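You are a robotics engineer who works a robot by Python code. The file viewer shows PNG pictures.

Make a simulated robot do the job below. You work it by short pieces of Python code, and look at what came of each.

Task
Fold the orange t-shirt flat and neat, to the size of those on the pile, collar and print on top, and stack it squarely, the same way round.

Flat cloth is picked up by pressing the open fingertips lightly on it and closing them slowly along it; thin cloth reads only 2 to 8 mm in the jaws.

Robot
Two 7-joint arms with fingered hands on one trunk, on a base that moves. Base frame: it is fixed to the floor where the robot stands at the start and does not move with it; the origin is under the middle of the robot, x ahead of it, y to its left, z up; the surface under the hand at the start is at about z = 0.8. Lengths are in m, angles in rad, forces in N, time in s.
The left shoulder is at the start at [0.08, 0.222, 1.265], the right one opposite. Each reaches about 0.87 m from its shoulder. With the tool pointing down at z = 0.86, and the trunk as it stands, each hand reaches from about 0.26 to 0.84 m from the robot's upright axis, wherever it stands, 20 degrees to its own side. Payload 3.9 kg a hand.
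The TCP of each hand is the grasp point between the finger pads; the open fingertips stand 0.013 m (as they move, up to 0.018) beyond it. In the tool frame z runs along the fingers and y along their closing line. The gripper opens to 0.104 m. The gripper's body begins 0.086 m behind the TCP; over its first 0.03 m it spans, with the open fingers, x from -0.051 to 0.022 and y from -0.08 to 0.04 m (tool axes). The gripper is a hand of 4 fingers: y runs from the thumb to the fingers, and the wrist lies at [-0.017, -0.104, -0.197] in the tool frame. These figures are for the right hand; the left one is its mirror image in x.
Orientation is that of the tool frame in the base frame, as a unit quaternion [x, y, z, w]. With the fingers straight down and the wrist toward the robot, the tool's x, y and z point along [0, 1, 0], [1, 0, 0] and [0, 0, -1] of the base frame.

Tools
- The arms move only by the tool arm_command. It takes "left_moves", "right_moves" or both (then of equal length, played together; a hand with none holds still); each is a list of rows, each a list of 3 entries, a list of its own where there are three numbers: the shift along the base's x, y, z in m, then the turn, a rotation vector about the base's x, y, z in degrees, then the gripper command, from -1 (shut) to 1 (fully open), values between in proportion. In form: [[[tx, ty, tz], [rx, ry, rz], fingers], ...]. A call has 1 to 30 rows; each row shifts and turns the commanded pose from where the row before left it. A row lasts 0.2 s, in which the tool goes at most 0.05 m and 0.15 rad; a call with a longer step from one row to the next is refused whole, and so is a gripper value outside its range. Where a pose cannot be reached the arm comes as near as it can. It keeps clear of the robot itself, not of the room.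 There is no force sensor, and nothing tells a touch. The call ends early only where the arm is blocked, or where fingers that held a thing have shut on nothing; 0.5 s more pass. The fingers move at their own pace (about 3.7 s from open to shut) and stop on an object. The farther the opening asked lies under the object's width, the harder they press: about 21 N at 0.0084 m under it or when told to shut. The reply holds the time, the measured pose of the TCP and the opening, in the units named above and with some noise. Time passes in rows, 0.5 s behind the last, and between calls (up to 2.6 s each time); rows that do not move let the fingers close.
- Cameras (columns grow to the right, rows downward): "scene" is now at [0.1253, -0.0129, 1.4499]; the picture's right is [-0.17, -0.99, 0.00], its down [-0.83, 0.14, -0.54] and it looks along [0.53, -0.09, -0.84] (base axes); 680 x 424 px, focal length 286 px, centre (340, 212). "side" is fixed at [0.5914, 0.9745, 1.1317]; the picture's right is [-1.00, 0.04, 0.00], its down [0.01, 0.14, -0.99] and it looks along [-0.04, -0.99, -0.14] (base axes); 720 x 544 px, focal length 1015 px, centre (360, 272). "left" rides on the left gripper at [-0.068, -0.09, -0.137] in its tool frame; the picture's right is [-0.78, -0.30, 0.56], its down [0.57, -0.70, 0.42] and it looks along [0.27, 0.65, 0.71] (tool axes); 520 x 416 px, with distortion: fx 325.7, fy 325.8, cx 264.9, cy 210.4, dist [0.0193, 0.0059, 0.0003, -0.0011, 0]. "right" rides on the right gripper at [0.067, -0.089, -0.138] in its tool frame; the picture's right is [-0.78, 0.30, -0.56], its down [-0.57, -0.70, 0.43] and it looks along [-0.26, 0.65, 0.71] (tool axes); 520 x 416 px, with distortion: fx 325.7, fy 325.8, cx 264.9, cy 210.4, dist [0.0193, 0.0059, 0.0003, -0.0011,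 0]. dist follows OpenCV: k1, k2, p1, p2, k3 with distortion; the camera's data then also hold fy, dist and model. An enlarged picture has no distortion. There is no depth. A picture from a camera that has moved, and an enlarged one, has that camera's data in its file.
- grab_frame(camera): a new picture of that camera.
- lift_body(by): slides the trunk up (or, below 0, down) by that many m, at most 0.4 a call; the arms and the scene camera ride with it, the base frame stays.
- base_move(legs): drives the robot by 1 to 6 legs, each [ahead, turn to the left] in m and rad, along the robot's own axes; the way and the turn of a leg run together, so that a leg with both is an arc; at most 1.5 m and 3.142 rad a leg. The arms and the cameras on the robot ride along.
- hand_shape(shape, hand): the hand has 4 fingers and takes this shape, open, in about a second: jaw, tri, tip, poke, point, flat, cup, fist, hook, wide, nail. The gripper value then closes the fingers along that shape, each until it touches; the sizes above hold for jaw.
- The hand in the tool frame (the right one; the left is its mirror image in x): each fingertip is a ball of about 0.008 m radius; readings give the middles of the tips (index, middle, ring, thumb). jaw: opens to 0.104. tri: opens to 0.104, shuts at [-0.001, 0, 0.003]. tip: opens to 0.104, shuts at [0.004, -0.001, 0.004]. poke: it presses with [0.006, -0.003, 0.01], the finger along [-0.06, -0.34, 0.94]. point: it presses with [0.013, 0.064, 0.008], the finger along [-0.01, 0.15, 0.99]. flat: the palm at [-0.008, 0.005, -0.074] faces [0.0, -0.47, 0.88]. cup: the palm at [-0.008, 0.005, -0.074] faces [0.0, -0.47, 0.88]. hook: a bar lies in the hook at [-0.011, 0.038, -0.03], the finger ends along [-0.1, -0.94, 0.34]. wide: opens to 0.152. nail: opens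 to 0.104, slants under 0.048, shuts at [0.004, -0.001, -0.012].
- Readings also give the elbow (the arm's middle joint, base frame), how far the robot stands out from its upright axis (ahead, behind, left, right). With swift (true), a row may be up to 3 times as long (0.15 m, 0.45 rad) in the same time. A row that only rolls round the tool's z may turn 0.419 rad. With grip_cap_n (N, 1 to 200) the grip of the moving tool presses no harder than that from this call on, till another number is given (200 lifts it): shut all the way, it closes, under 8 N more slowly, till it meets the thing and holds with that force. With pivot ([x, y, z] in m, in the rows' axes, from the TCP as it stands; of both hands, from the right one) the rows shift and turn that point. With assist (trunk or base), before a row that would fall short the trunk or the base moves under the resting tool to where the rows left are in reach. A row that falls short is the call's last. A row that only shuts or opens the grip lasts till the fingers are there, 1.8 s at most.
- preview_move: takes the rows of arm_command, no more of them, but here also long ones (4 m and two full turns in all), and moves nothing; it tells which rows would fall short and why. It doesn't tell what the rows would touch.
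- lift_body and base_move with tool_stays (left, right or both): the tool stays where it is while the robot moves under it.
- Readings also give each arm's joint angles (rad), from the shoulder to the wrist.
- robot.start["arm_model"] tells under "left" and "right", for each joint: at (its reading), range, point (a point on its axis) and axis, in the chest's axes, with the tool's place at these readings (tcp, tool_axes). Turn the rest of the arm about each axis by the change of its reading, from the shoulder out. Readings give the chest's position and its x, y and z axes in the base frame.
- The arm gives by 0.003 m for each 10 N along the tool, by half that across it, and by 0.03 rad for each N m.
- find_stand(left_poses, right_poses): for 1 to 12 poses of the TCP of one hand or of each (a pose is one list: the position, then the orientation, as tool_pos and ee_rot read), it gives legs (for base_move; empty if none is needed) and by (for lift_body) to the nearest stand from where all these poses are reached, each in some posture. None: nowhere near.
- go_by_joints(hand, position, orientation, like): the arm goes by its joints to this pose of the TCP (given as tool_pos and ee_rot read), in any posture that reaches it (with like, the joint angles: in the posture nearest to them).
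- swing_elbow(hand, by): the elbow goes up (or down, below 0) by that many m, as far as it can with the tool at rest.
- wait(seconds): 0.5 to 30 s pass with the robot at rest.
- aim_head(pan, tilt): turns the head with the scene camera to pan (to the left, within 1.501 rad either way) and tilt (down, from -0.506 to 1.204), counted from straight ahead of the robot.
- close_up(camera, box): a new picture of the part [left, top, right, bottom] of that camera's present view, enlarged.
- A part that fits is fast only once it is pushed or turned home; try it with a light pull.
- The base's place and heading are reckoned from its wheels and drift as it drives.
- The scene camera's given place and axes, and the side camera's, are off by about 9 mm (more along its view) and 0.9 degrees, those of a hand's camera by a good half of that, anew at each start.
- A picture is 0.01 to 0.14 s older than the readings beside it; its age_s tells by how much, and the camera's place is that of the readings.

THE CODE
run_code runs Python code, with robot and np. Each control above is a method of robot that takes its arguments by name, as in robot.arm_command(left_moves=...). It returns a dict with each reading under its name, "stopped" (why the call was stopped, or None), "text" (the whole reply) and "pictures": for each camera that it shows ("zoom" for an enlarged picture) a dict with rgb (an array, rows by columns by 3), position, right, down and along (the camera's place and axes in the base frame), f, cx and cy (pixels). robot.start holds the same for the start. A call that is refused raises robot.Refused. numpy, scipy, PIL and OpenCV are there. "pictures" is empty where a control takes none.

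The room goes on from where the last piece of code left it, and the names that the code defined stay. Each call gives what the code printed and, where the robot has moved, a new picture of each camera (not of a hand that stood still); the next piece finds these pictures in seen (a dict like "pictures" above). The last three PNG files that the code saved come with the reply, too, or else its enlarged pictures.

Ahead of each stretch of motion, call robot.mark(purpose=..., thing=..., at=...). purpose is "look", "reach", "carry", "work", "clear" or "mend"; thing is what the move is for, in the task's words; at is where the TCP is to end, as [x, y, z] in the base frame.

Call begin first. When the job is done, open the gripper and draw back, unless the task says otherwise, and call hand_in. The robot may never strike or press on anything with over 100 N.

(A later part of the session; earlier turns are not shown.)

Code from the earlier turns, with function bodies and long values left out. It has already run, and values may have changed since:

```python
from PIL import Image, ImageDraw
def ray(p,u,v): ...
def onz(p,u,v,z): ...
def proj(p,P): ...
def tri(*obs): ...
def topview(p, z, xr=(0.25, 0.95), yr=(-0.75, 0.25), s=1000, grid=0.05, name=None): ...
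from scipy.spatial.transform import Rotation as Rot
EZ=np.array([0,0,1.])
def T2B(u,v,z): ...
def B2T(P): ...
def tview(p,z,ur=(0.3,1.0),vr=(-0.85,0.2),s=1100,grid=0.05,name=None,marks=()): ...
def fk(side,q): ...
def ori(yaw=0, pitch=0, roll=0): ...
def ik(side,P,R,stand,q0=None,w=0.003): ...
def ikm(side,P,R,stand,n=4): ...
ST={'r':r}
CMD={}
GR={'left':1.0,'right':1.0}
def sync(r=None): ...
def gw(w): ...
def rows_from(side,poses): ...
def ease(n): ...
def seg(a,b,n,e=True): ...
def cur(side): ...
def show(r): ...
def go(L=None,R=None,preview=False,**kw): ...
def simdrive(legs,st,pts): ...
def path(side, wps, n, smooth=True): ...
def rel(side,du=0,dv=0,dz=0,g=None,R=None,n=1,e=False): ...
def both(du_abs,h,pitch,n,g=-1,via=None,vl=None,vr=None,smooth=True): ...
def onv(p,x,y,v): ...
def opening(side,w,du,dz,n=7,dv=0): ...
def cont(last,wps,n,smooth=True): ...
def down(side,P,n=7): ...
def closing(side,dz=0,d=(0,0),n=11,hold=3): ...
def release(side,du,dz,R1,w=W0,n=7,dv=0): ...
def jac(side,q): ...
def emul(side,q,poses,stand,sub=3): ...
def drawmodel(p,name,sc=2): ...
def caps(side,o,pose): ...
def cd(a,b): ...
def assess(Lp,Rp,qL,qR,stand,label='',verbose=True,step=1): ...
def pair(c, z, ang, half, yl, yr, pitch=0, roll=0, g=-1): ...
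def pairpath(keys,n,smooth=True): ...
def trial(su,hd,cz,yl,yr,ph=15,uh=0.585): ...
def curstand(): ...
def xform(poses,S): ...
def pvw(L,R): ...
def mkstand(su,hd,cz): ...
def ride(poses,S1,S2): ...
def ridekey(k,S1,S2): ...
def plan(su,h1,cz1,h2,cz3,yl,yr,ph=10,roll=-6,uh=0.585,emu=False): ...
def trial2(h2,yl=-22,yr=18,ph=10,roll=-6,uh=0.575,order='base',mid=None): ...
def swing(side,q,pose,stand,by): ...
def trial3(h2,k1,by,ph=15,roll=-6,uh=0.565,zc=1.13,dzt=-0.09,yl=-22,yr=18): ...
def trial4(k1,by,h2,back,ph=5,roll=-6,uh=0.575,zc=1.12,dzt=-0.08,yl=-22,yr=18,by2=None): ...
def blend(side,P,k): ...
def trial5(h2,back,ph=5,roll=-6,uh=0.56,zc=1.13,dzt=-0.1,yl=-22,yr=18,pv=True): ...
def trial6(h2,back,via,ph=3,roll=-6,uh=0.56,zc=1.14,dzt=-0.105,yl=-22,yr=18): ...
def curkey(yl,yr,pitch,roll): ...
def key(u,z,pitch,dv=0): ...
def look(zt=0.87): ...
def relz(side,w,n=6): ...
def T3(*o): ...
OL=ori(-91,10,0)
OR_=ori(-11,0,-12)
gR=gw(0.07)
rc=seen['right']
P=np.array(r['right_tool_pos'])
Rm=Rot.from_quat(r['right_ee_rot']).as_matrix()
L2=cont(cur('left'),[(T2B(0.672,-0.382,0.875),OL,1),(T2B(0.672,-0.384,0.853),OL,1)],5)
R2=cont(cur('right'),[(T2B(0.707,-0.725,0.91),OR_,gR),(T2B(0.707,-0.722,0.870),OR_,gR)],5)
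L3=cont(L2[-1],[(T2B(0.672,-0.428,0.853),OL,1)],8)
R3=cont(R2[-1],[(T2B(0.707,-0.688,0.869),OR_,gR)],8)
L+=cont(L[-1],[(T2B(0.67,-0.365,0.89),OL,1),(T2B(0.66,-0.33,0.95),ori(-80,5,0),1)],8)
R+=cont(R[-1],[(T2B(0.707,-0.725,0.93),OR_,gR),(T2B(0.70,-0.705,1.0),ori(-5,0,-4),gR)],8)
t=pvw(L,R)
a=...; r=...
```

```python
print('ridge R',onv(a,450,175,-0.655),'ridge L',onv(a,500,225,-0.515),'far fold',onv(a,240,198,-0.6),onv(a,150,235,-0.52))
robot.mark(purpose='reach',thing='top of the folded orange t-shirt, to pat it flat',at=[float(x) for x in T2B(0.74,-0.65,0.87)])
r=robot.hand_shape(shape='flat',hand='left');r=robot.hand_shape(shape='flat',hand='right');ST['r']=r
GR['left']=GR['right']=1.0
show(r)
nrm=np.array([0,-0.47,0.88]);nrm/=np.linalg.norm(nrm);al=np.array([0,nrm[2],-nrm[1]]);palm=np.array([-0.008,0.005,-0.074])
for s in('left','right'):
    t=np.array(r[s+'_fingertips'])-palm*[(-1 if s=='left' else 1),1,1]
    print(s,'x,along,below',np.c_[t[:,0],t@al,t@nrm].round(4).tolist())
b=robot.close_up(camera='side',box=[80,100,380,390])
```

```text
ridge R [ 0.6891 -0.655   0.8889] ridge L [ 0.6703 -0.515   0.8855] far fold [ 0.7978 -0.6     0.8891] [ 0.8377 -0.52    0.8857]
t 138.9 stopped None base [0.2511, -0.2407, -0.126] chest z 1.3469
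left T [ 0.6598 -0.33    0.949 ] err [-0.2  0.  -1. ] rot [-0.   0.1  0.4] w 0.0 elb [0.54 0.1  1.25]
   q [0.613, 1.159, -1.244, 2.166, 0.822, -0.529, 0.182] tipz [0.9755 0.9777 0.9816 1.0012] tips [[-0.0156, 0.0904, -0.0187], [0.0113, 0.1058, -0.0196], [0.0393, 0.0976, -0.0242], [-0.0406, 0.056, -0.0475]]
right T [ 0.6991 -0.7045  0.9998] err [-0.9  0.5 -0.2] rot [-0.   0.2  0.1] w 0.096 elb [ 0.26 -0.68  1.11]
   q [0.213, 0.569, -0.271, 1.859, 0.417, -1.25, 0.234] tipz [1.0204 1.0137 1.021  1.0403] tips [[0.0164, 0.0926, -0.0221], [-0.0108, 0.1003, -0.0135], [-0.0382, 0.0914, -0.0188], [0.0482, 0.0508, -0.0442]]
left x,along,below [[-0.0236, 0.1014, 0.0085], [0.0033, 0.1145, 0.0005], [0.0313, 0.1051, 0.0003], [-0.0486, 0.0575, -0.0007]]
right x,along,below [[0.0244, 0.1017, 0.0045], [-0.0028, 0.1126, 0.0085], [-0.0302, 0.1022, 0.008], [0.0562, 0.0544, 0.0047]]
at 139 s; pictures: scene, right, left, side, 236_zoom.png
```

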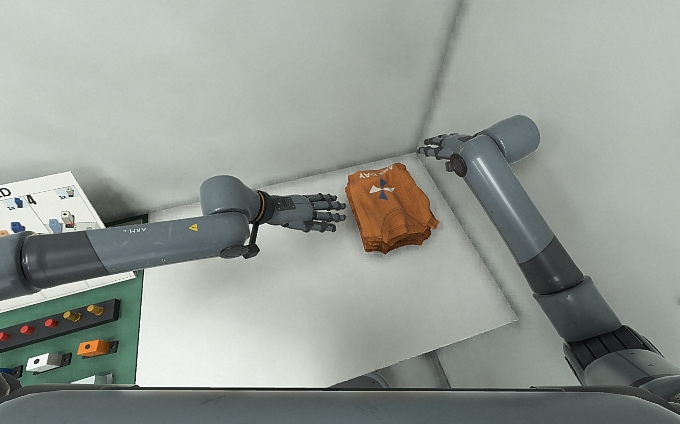

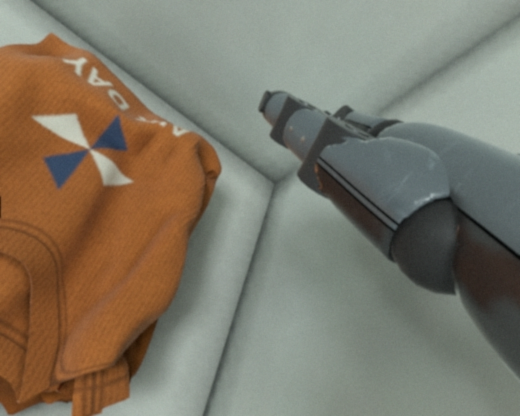

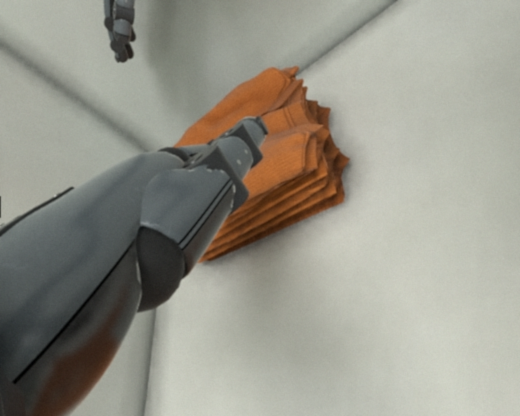

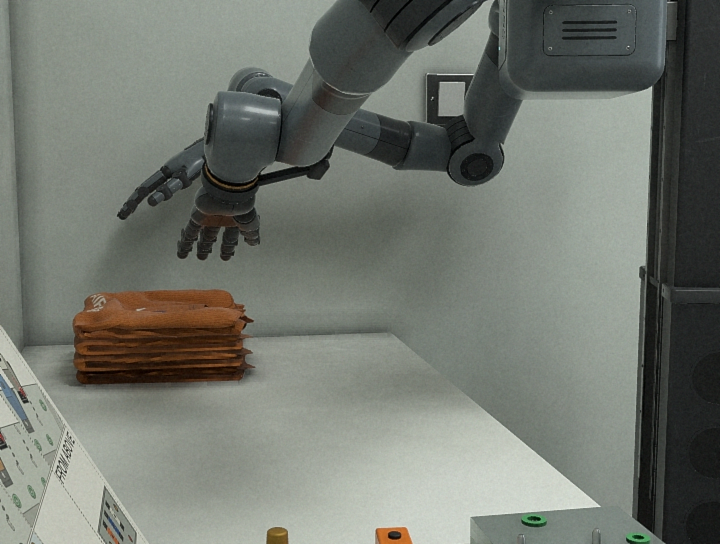

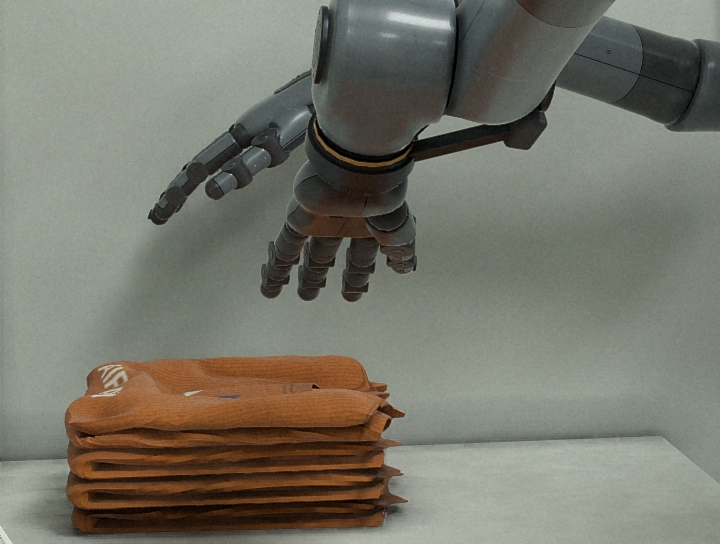

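```python
sync()
def flatpose(side,u,v,z,yaw,pitch=28):
    Rm=ori(yaw,pitch,0);m=palm*[(-1 if side=='left' else 1),1,1]+0.05*al
    return (T2B(u,v,z)-Rm@m,Rm,1.0)
def patpath(u,zl,zr,yl=-20,yr=4):
    a=flatpose('left',u,-0.503,zl,yl);b=flatpose('right',u,-0.658,zr,yr);return a,b
for yl,yr in((-14,10),(-24,2)):
    a_,b_=patpath(0.722,0.8745,0.879,yl,yr)
    L=cont(cur('left'),[(a_[0]+T2B(0,0.05,0.11),a_[1],1),(a_[0]+EZ*0.035,a_[1],1)],14);R=cont(cur('right'),[(b_[0]+EZ*0.11,b_[1],1),(b_[0]+EZ*0.035,b_[1],1)],14)
    L+=cont(L[-1],[a_],6);R+=cont(R[-1],[b_],6)
    print(yl,yr,pvw(L,R));assess(L,R,r['left_joint angles'],r['right_joint angles'],curstand(),'pat')
    print(B2T(a_[0]).round(3),B2T(b_[0]).round(3),'cams',B2T(a_[0]+a_[1]@[-.068,-.09,-.137]).round(3),B2T(b_[0]+b_[1]@[.067,-.089,-.138]).round(3))
```

```text
-14 10 every row is in reach
pat    eL 0.000 eR 0.000 gap (0.024, 'cam-cam@13') minv (-0.745, 'h2@0') maxu (0.772, 'h2@0') qL [ 0.2 -0.1 -0.9  0.9 -1.3 -0.8  1.9] qR [ 0.1  0.6 -0.6  1.4  0.8 -0.  -0.2] eL [ 0.4  -0.16  1.07] eR [ 0.22 -0.68  1.11]
[ 0.701 -0.506  0.807] [ 0.701 -0.654  0.811] cams [ 0.545 -0.537  0.886] [ 0.548 -0.612  0.891]
-24 2 every row is in reach
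pat    eL 0.000 eR 0.000 gap (0.033, 'cam-cam@13') minv (-0.745, 'h2@0') maxu (0.772, 'h2@0') qL [ 0.1 -0.  -0.8  1.  -1.4 -0.6  1.8] qR [-0.   0.4 -0.4  1.4  0.3 -0.1  0. ] eL [ 0.39 -0.13  1.06] eR [ 0.2  -0.61  1.07]
[ 0.701 -0.502  0.807] [ 0.702 -0.651  0.811] cams [ 0.542 -0.506  0.886] [ 0.556 -0.589  0.891]
at 139 s; pictures: scene, side
```

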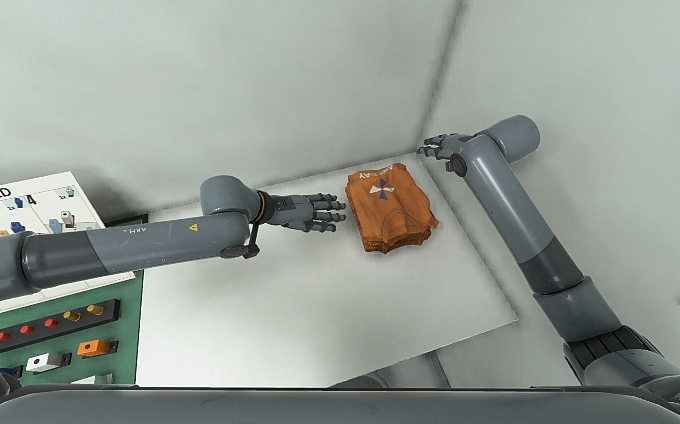

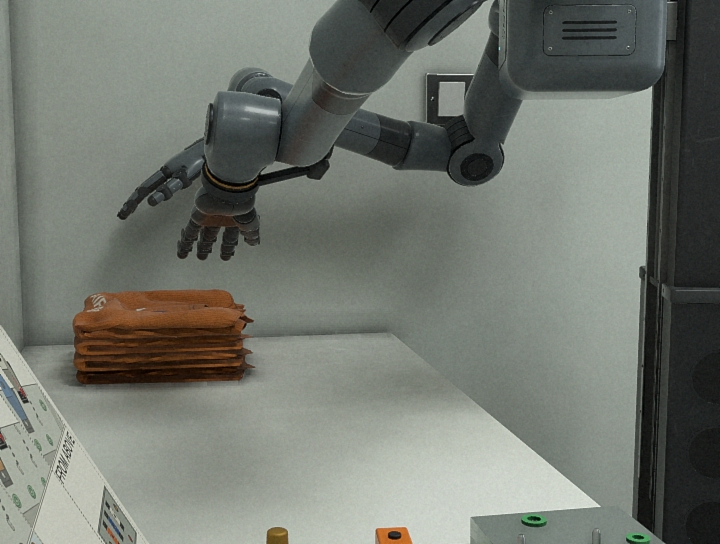

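```python
a_,b_=patpath(0.726,0.8745,0.879,-20,5)
L=cont(cur('left'),[(a_[0]+T2B(0,0.06,0.12),a_[1],1),(a_[0]+EZ*0.05,a_[1],1)],14);R=cont(cur('right'),[(b_[0]+EZ*0.12,b_[1],1),(b_[0]+EZ*0.05,b_[1],1)],14)
L+=cont(L[-1],[(a_[0]+EZ*0.014,a_[1],1)],4,False);R+=cont(R[-1],[(b_[0]+EZ*0.014,b_[1],1)],4,False)
# lowest fingertip along the way
for s,X in(('left',L),('right',R)):
    tp=np.array(r[s+'_fingertips']);print(s,[round(float((p+tp@Rm.T)[:,2].min()),3) for p,Rm,g in X])
t=pvw(L,R);print(t)
if t.startswith('every'):
    r=go(L,R);a,p=look()
```

```text
left [0.975, 0.974, 0.972, 0.97, 0.966, 0.962, 0.958, 0.952, 0.946, 0.939, 0.933, 0.926, 0.921, 0.916, 0.907, 0.898, 0.889, 0.88]
right [1.01, 1.005, 0.999, 0.992, 0.985, 0.977, 0.968, 0.96, 0.952, 0.944, 0.937, 0.93, 0.925, 0.92, 0.911, 0.902, 0.893, 0.884]
every row is in reach
t 143.6 stopped None base [0.2511, -0.2407, -0.126] chest z 1.3473
left T [ 0.7052 -0.5044  0.8212] err [ 0.4 -0.7  0.3] rot [-0.1  0.1 -0.3] w 0.0 elb [ 0.42 -0.13  1.07]
   q [0.265, 0.045, -1.033, 1.002, -1.121, -0.808, 1.817] tipz [0.8818 0.8881 0.8883 0.8895] tips [[-0.0155, 0.0922, -0.0196], [0.0113, 0.1058, -0.0196], [0.0393, 0.0976, -0.0242], [-0.0406, 0.056, -0.0475]]
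right T [ 0.7056 -0.6529  0.8251] err [-0.1 -1.2 -0.3] rot [ 0.2  0.1 -0.3] w 0.096 elb [ 0.2  -0.64  1.08]
   q [0.007, 0.476, -0.471, 1.443, 0.489, -0.12, -0.038] tipz [0.8917 0.8912 0.8914 0.8935] tips [[0.0164, 0.0948, -0.0251], [-0.0108, 0.1062, -0.0186], [-0.0397, 0.0971, -0.0237], [0.0407, 0.0559, -0.0476]]
at 144 s; pictures: scene, right, left, side, s.png, t2.png
```

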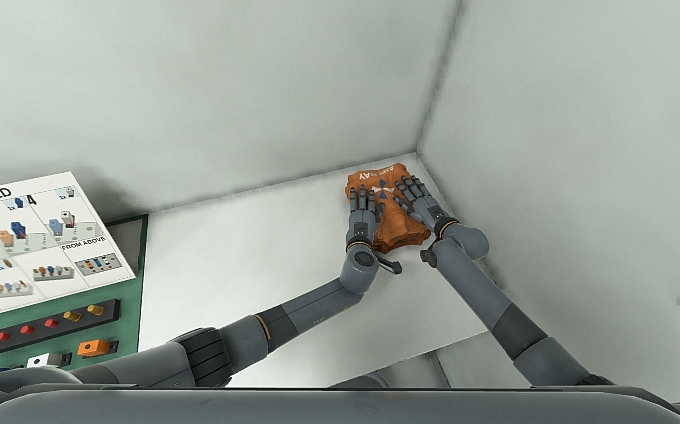

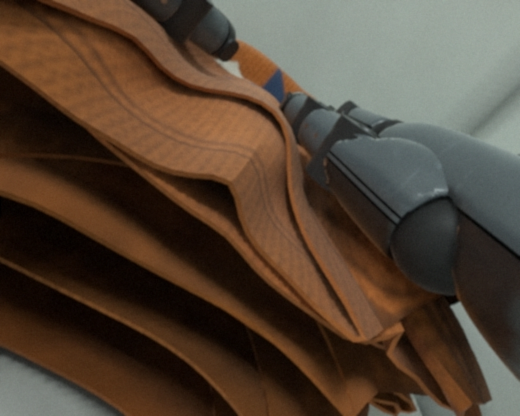

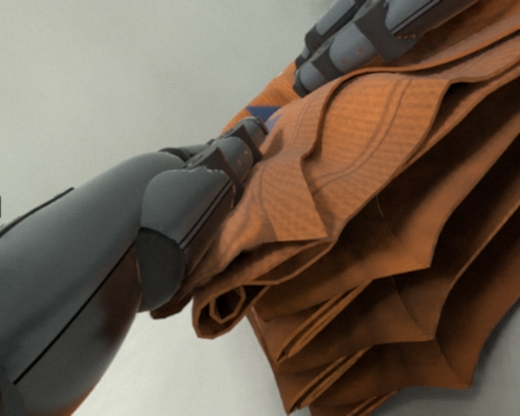

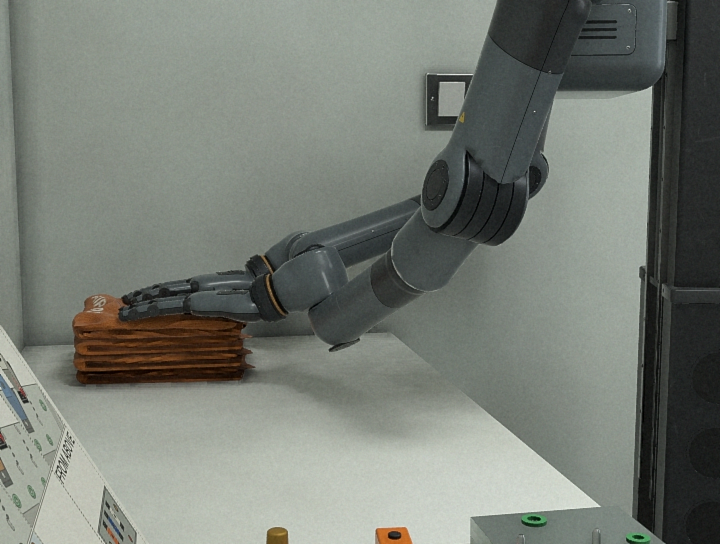

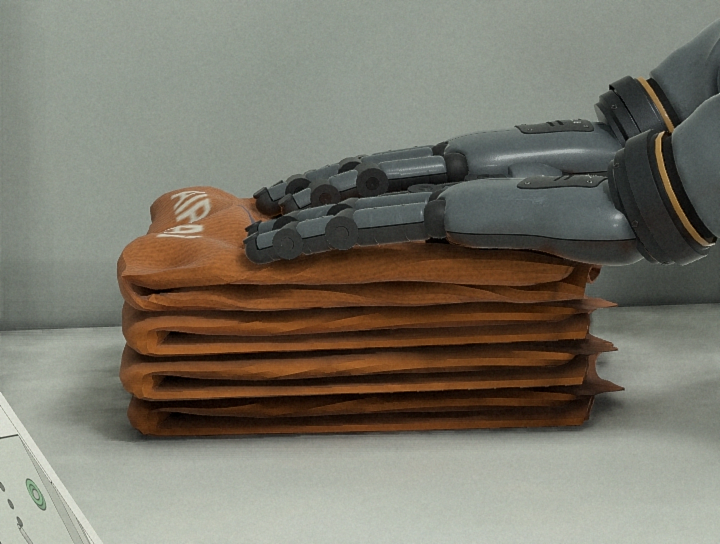

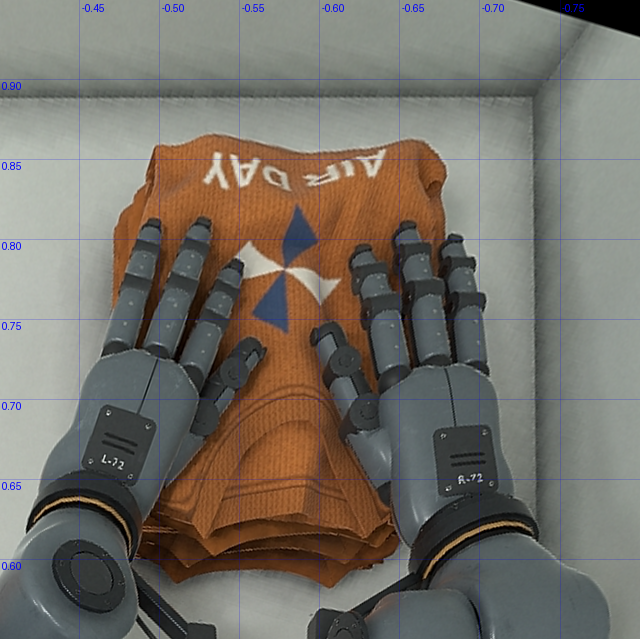

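```python
print('left cap',onv(seen['side'],338,352,-0.46))
robot.mark(purpose='work',thing='pat the folded orange t-shirt flat',at=[float(x) for x in b_[0]])
r=go(rel('left',dz=-0.013,n=4),rel('right',dz=-0.013,n=4))
a=robot.close_up(camera='side',box=[30,240,290,410])
```

```text
left cap [ 0.5035 -0.46    0.8287]
t 145.1 stopped None base [0.2511, -0.2407, -0.126] chest z 1.3473
left T [ 0.7048 -0.5044  0.8104] err [ 0.  -0.6  2.5] rot [-0.3 -0.1 -0.3] w 0.096 elb [ 0.43 -0.13  1.07]
   q [0.283, 0.033, -1.045, 0.941, -1.148, -0.799, 1.881] tipz [0.8754 0.8776 0.8776 0.8789] tips [[-0.0167, 0.094, -0.0233], [0.0113, 0.1058, -0.0196], [0.0393, 0.0976, -0.0242], [-0.0406, 0.056, -0.0475]]
right T [ 0.706  -0.6527  0.8136] err [ 0.3 -0.9  1.2] rot [ 0.1 -0.1 -0.2] w 0.096 elb [ 0.21 -0.64  1.08]
   q [0.026, 0.473, -0.492, 1.391, 0.504, -0.079, -0.047] tipz [0.8804 0.8809 0.8801 0.882 ] tips [[0.0164, 0.0948, -0.0251], [-0.0108, 0.1061, -0.0197], [-0.0397, 0.0971, -0.0237], [0.0407, 0.0559, -0.0476]]
at 145 s; pictures: scene, right, left, side, 247_zoom.png
```

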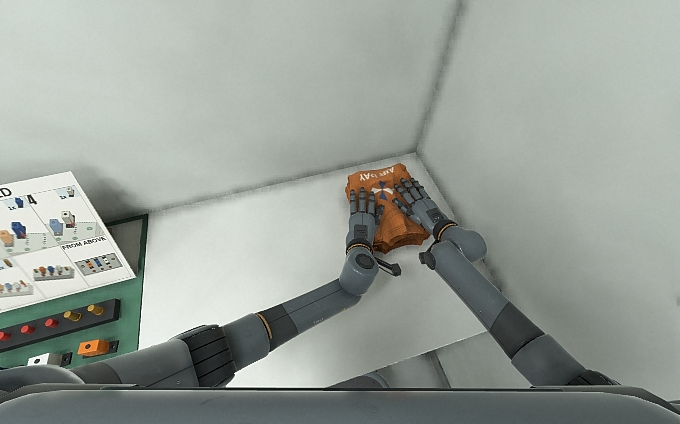

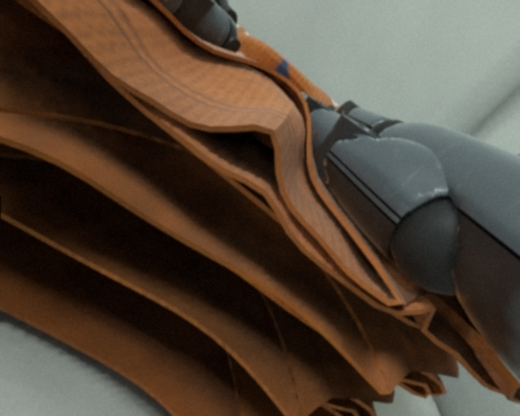

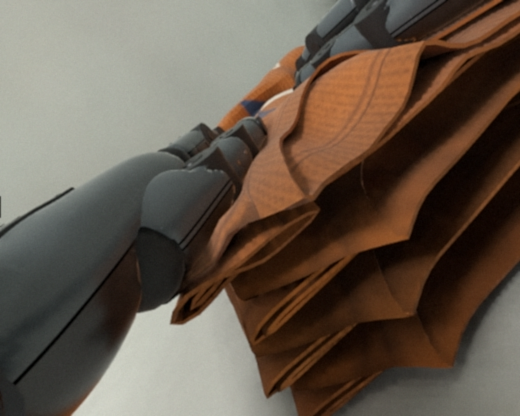

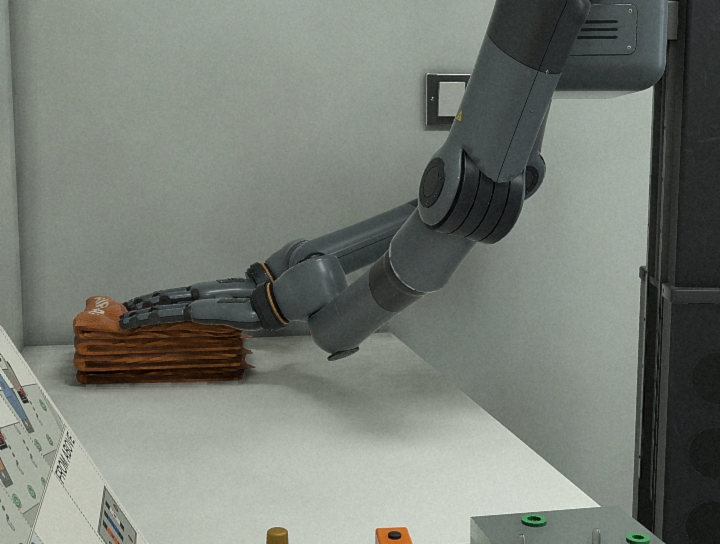

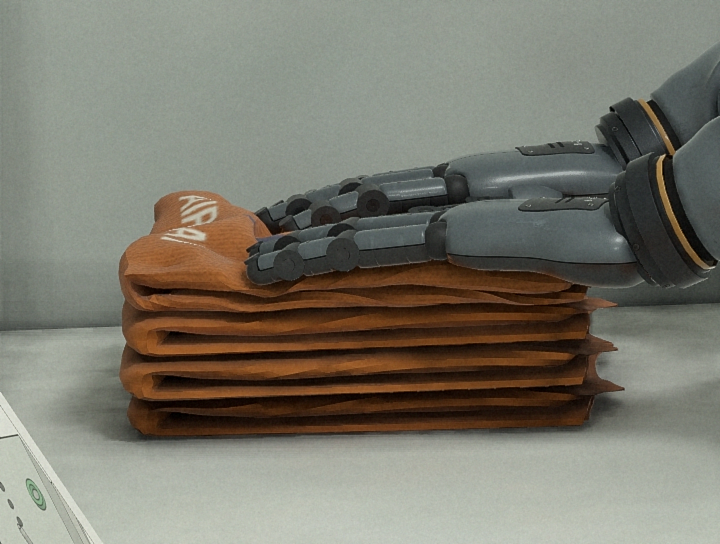

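```python
def hop(side,du,h,n=8):
    a=cur(side);return cont(a,[(a[0]+EZ*h*1.1,a[1],1),(a[0]+T2B(du,0,h),a[1],1)],n)
L=hop('left',0.06,0.05);R=hop('right',0.06,0.05)
Ld=cont(L[-1],[(L[-1][0]-EZ*0.05,L[-1][1],1)],4);Rd=cont(R[-1],[(R[-1][0]-EZ*0.05,R[-1][1],1)],4)
t=pvw(L+Ld,R+Rd);print(t);assess(L+Ld,R+Rd,r['left_joint angles'],r['right_joint angles'],curstand(),'pat2')
t=pvw(L,R)
if t.startswith('every'):
    r=go(L,R);a,p=look()
```

```text
every row is in reach
pat2   eL 0.000 eR 0.000 gap (0.029, 'cam-cam@0') minv (-0.727, 'wr@0') maxu (0.809, 'f@9') qL [ 0.4  0.  -1.   0.8 -1.1 -0.7  2. ] qR [ 0.2  0.4 -0.5  1.2  0.6 -0.1 -0.1] eL [ 0.46 -0.15  1.09] eR [ 0.27 -0.63  1.09]
t 149.1 stopped None base [0.2511, -0.2407, -0.126] chest z 1.3473
left T [ 0.7645 -0.5049  0.8587] err [-0.3 -1.2  0.8] rot [-0.1  0.1 -0.1] w 0.0 elb [ 0.45 -0.13  1.08]
   q [0.346, 0.054, -0.93, 1.026, -1.0, -0.745, 1.67] tipz [0.9249 0.9243 0.9257 0.927 ] tips [[-0.0169, 0.0956, -0.0241], [0.0111, 0.1047, -0.0187], [0.0393, 0.0976, -0.0242], [-0.0406, 0.056, -0.0475]]
right T [ 0.766  -0.6528  0.8627] err [ 0.3 -1.   0.3] rot [ 0.3  0.2 -0.3] w 0.096 elb [ 0.25 -0.64  1.09]
   q [0.159, 0.436, -0.456, 1.384, 0.483, -0.222, -0.009] tipz [0.9292 0.9239 0.9282 0.9311] tips [[0.0164, 0.0948, -0.0251], [-0.0113, 0.1027, -0.015], [-0.0387, 0.0972, -0.023], [0.0407, 0.0559, -0.0476]]
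at 149 s; pictures: scene, right, left, side, s.png, t2.png
```

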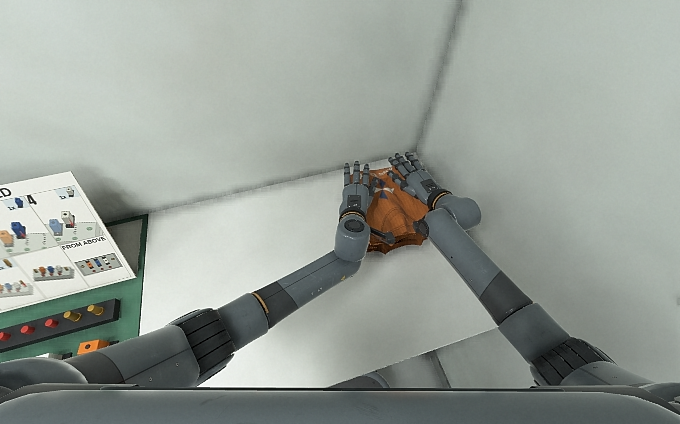

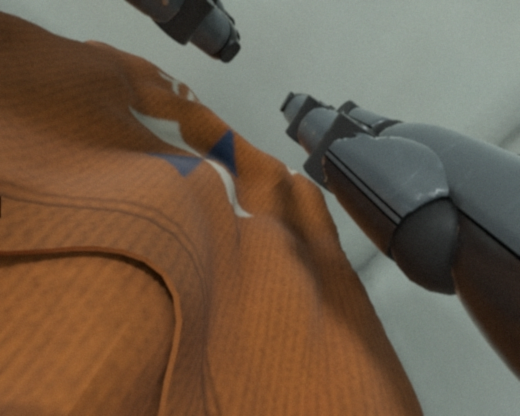

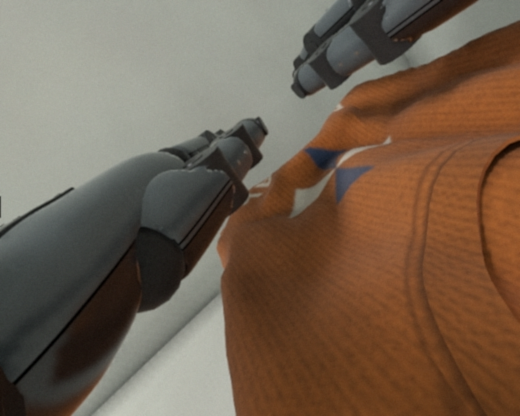

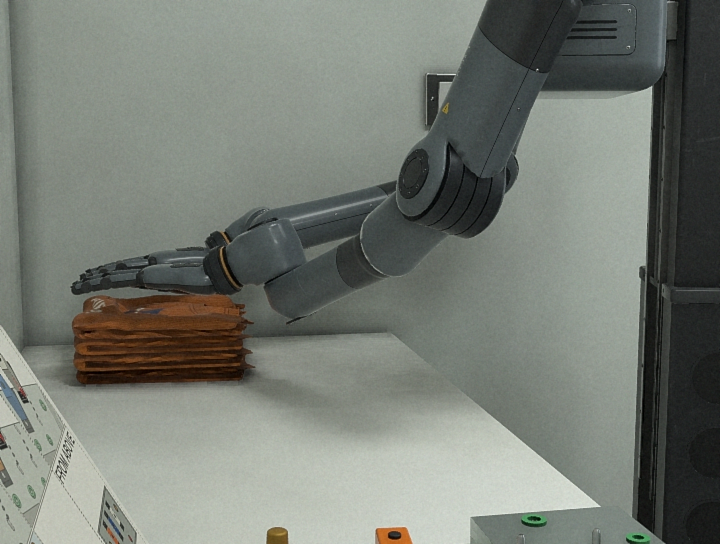

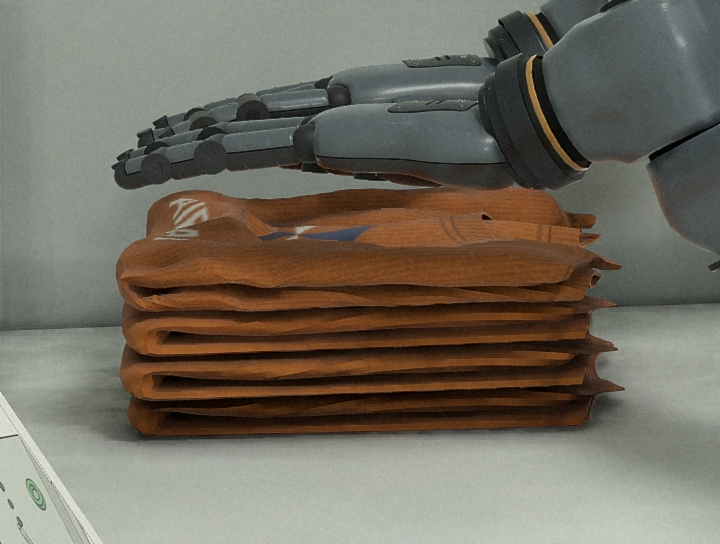

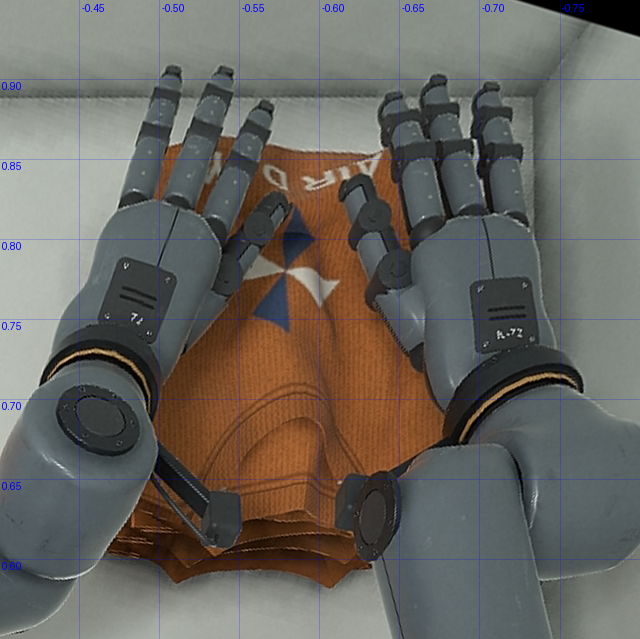

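```python
def tiltdown(side,yaw,du,dv,dz):
    p,Rm,_=cur(side);tip=np.array([0.011*(1 if side=='left' else -1),0.106,-0.0196])
    R1=ori(yaw,25,0);return (p+Rm@tip+T2B(du,dv,dz)-R1@tip,R1,1.0)
a_=tiltdown('left',-20,-0.006,0,-0.053);b_=tiltdown('right',5,-0.008,0.007,-0.053)
L=cont(cur('left'),[(a_[0]+EZ*0.025,a_[1],1)],3,False);L+=cont(L[-1],[a_],5);L+=[a_]
R=cont(cur('right'),[(b_[0]+EZ*0.025,b_[1],1)],3,False);R+=cont(R[-1],[b_],5);R+=[b_]
t=pvw(L,R);print(t);assess(L,R,r['left_joint angles'],r['right_joint angles'],curstand(),'pat2')
if t.startswith('every'):
    r=go(L,R)
    L=cont(cur('left'),[(a_[0]+EZ*0.12,a_[1],1),(T2B(0.60,-0.27,0.98),ori(-20,15,0),1)],14)
    R=cont(cur('right'),[(b_[0]+EZ*0.12,b_[1],1),(T2B(0.60,-0.665,0.99),ori(-5,10,-5),1)],14)
    print(pvw(L,R));assess(L,R,r['left_joint angles'],r['right_joint angles'],curstand(),'clear')
    a=robot.close_up(camera='side',box=[30,240,330,410])
```

```text
every row is in reach
pat2   eL 0.000 eR 0.000 gap (0.021, 'cam-cam@2') minv (-0.724, 'wr@0') maxu (0.806, 'f@0') qL [ 0.4  0.  -1.   0.8 -1.  -0.7  1.8] qR [ 0.2  0.4 -0.5  1.3  0.5 -0.2 -0. ] eL [ 0.45 -0.15  1.08] eR [ 0.26 -0.63  1.08]
t 151.4 stopped None base [0.2511, -0.2407, -0.126] chest z 1.3473
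left T [ 0.7555 -0.5038  0.8114] err [-0.1 -1.1  2. ] rot [-0.  -0.5 -0.3] w 0.096 elb [ 0.45 -0.15  1.08]
   q [0.38, 0.007, -0.962, 0.834, -1.058, -0.698, 1.813] tipz [0.8752 0.8752 0.8753 0.8783] tips [[-0.0166, 0.0966, -0.0248], [0.0101, 0.1068, -0.0198], [0.0393, 0.0976, -0.0242], [-0.0406, 0.056, -0.0475]]
right T [ 0.7549 -0.6461  0.8152] err [ 0.6 -1.   1.3] rot [ 0.2 -0.6  0.1] w 0.0 elb [ 0.26 -0.63  1.09]
   q [0.182, 0.414, -0.515, 1.25, 0.515, -0.145, -0.038] tipz [0.8782 0.8803 0.8783 0.8824] tips [[0.0162, 0.0955, -0.024], [-0.0104, 0.1071, -0.0208], [-0.039, 0.0969, -0.0236], [0.0407, 0.0559, -0.0476]]
every row is in reach
clear  eL 0.000 eR 0.000 gap (0.02, 'cam-cam@0') minv (-0.717, 'wr@0') maxu (0.802, 'f@1') qL [-0.4  0.6 -0.8  2.4 -0.6 -1.   1. ] qR [-0.3  0.5 -0.2  2.2  0.2 -1.   0.2] eL [0.28 0.09 1.12] eR [ 0.13 -0.62  1.09]
at 152 s; pictures: scene, right, left, side, 258_zoom.png
```

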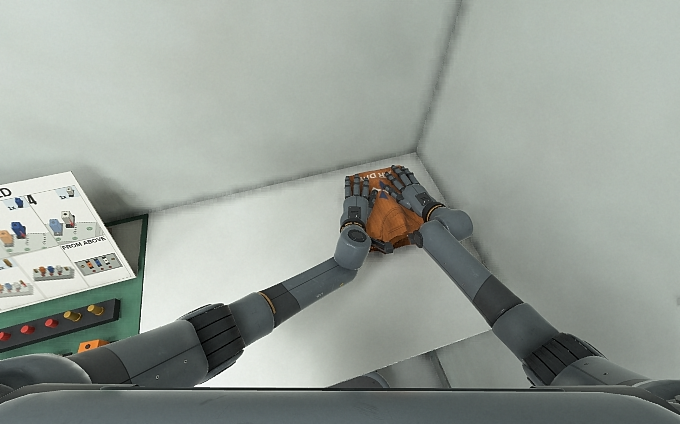

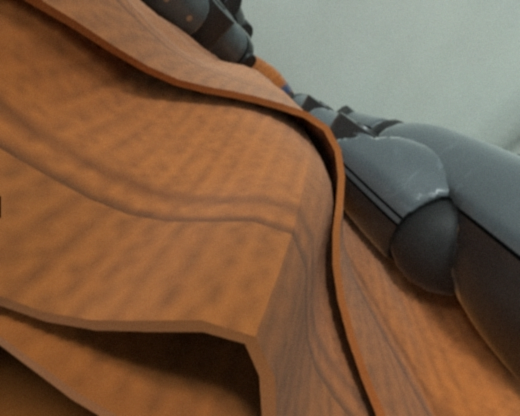

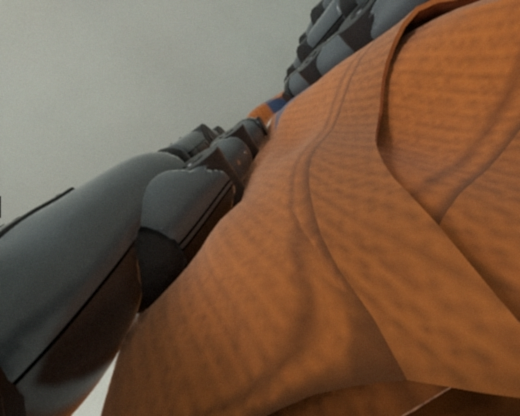

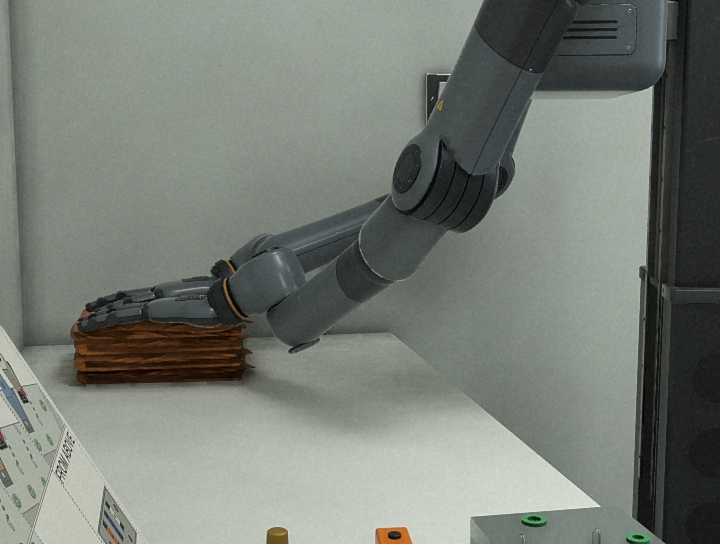

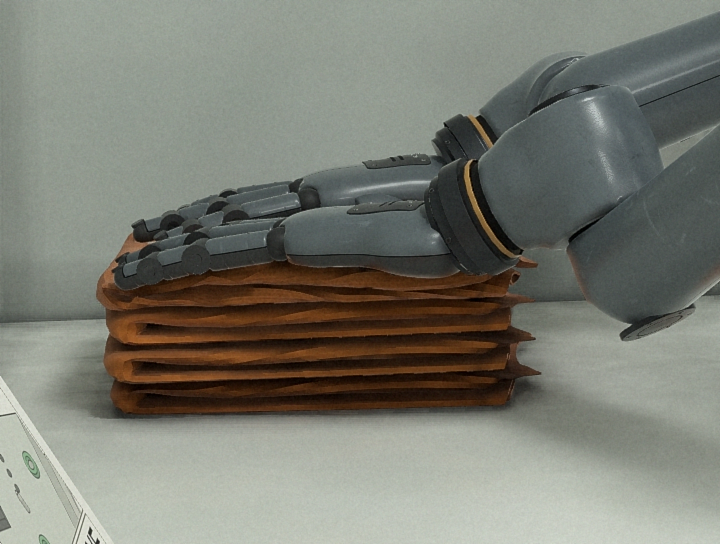

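```python
L=cont(cur('left'),[(a_[0]+EZ*0.07,a_[1],1),(a_[0]+EZ*0.13,a_[1],1),(T2B(0.60,-0.25,0.97),ori(-20,15,0),1)],16)
R=cont(cur('right'),[(b_[0]+EZ*0.07,b_[1],1),(b_[0]+EZ*0.14,b_[1],1),(T2B(0.55,-0.66,0.96),ori(-8,10,-5),1)],16)
t=pvw(L,R);print(t)
oR=emul('right',r['right_joint angles'],R,curstand());mv=min(o[2][3][1] for o in oR);print(mv)
assess(L,R,r['left_joint angles'],r['right_joint angles'],curstand(),'clear')
if t.startswith('every') and mv>-0.69:
    robot.mark(purpose='clear',thing='folded orange t-shirt on the pile',at=[float(x) for x in R[-1][0]])
    r=go(L,R);a,p=look();zz=robot.close_up(camera='scene',box=[335,155,455,265])['pictures']['zoom'];Image.fromarray(zz['rgb']).save('z.png')
```

```text
every row is in reach
-0.6238031326016946
clear  eL 0.000 eR 0.000 gap (0.014, 'cam-cam@3') minv (-0.717, 'wr@0') maxu (0.803, 'f@3') qL [-0.5  0.7 -0.8  2.4 -0.6 -0.9  1. ] qR [-0.5  0.4 -0.2  2.3  0.1 -0.9  0.2] eL [0.27 0.1  1.13] eR [ 0.08 -0.57  1.1 ]
t 156.8 stopped None base [0.2511, -0.2407, -0.126] chest z 1.3478
left T [ 0.5992 -0.2506  0.9708] err [-0.8 -0.6  0.8] rot [ 0.1 -0.  -0.2] w 0.0 elb [0.29 0.11 1.14]
   q [-0.442, 0.749, -0.792, 2.361, -0.625, -0.969, 1.108] tipz [1.0189 1.017  1.0195 1.0311] tips [[-0.0173, 0.0953, -0.0243], [0.0107, 0.1061, -0.0194], [0.0393, 0.0976, -0.0242], [-0.0406, 0.056, -0.0475]]
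right T [ 0.5505 -0.6607  0.9604] err [ 0.5 -0.7  0.4] rot [0.1 0.1 0. ] w 0.0 elb [ 0.08 -0.57  1.1 ]
   q [-0.461, 0.387, -0.22, 2.281, 0.063, -0.937, 0.173] tipz [0.999  0.9984 1.0033 1.0133] tips [[0.0162, 0.0955, -0.024], [-0.0111, 0.1068, -0.019], [-0.0388, 0.0966, -0.0234], [0.0407, 0.0559, -0.0476]]
at 157 s; pictures: scene, right, left, side, s.png, t2.png, z.png
```

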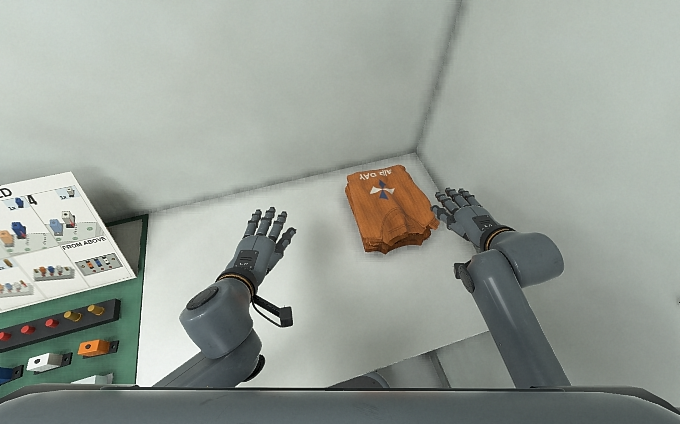

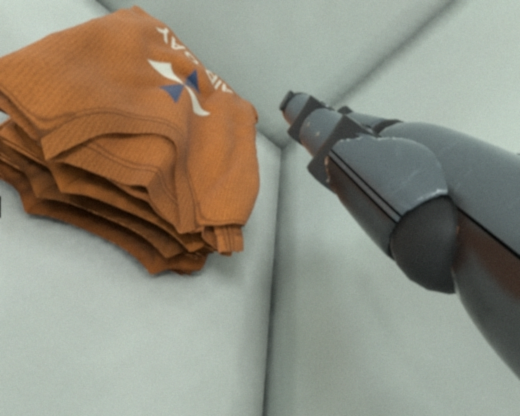

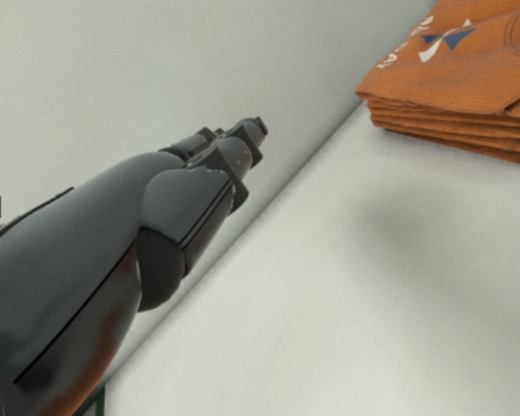

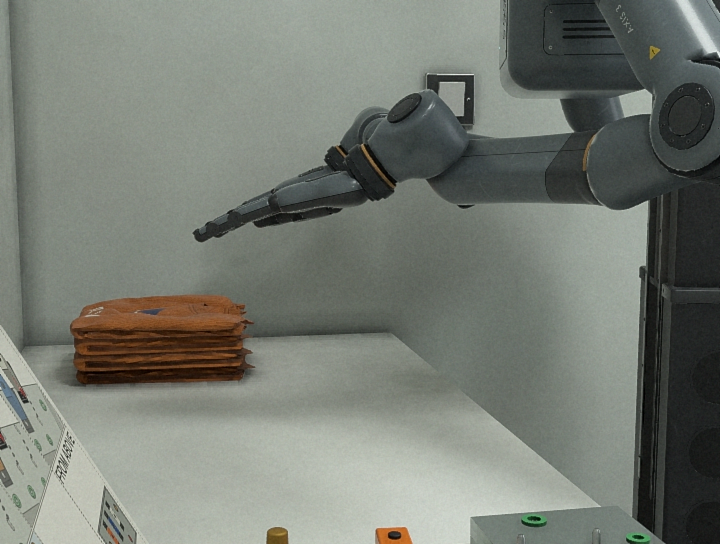

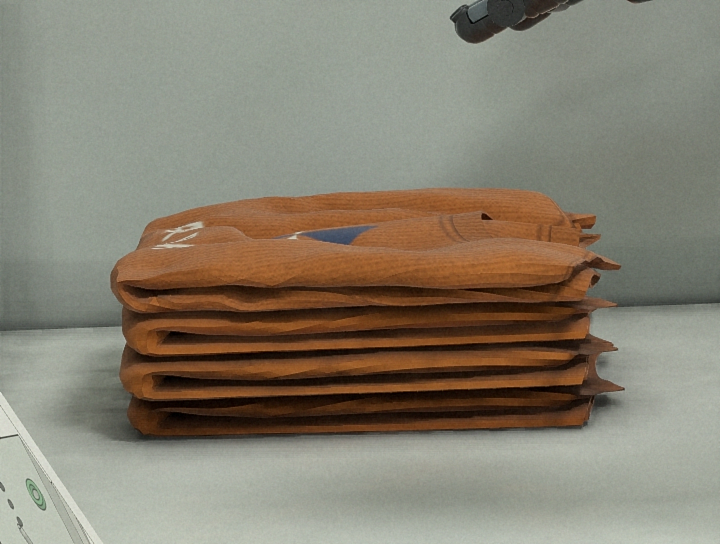

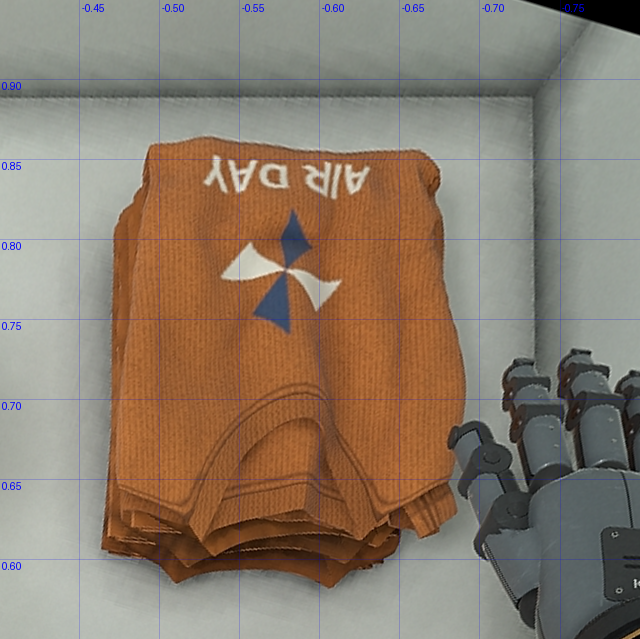

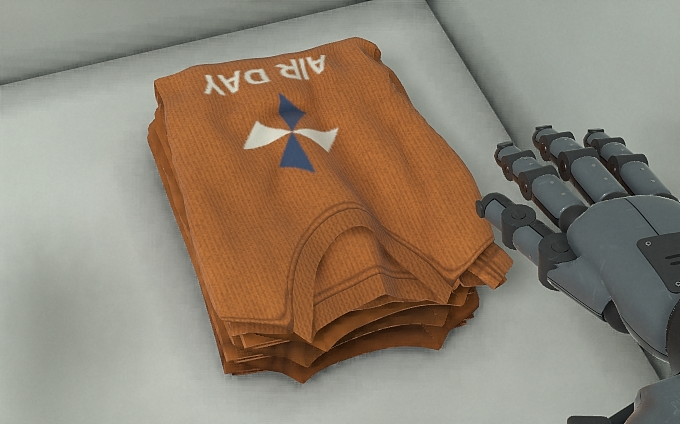

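```python
robot.mark(purpose='clear',thing='hands open and clear of the pile',at=[float(x) for x in CMD['right'][0]])
r=robot.hand_shape(shape='jaw',hand='left');r=robot.hand_shape(shape='jaw',hand='right');ST['r']=r;show(r)
a,p=look();zz=robot.close_up(camera='scene',box=[335,155,455,265])['pictures']['zoom']
print('left edge',B2T(onz(zz,218,312,0.869)).round(3),'right edge',B2T(onz(zz,477,190,0.874)).round(3),'far',B2T(onz(zz,265,58,0.868)).round(3),'tips',B2T(onz(zz,305,345,0.865)).round(3),B2T(onz(zz,446,305,0.86)).round(3))
print('top R',onv(a,440,188,-0.655),'top L',onv(a,500,240,-0.51))
s1=robot.close_up(camera='side',box=[400,50,500,150])['pictures']['zoom'];Image.fromarray(s1['rgb']).save('sw.png')
```

```text
t 158.6 stopped None base [0.2511, -0.2407, -0.126] chest z 1.348
left T [ 0.5994 -0.2507  0.9706] err [-0.6 -0.7  0.6] rot [ 0.1 -0.  -0.2] w 0.1025 elb [0.29 0.11 1.14]
   q [-0.442, 0.749, -0.792, 2.361, -0.625, -0.969, 1.108] tipz [0.9817 0.9829 0.986  0.9537] tips [[-0.0116, 0.0551, 0.0033], [0.0112, 0.0607, 0.0036], [0.0347, 0.0605, 0.0003], [-0.0002, -0.0601, 0.0014]]
right T [ 0.5509 -0.6607  0.9601] err [ 0.9 -0.7  0.1] rot [0.1 0.1 0. ] w 0.0997 elb [ 0.08 -0.57  1.1 ]
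   q [-0.459, 0.387, -0.22, 2.281, 0.065, -0.937, 0.171] tipz [0.9671 0.968  0.9756 0.9465] tips [[0.0121, 0.0591, 0.0022], [-0.0111, 0.064, 0.0041], [-0.0349, 0.0655, -0.0013], [0.0084, -0.0529, 0.0038]]
left edge [ 0.652 -0.475  0.869] right edge [ 0.69  -0.687  0.874] far [ 0.857 -0.586  0.868] tips [ 0.613 -0.524  0.865] [ 0.616 -0.63   0.86 ]
top R [ 0.6946 -0.655   0.8819] top L [ 0.6707 -0.51    0.8789]
at 159 s; pictures: scene, right, left, side, s.png, t2.png, sw.png
```

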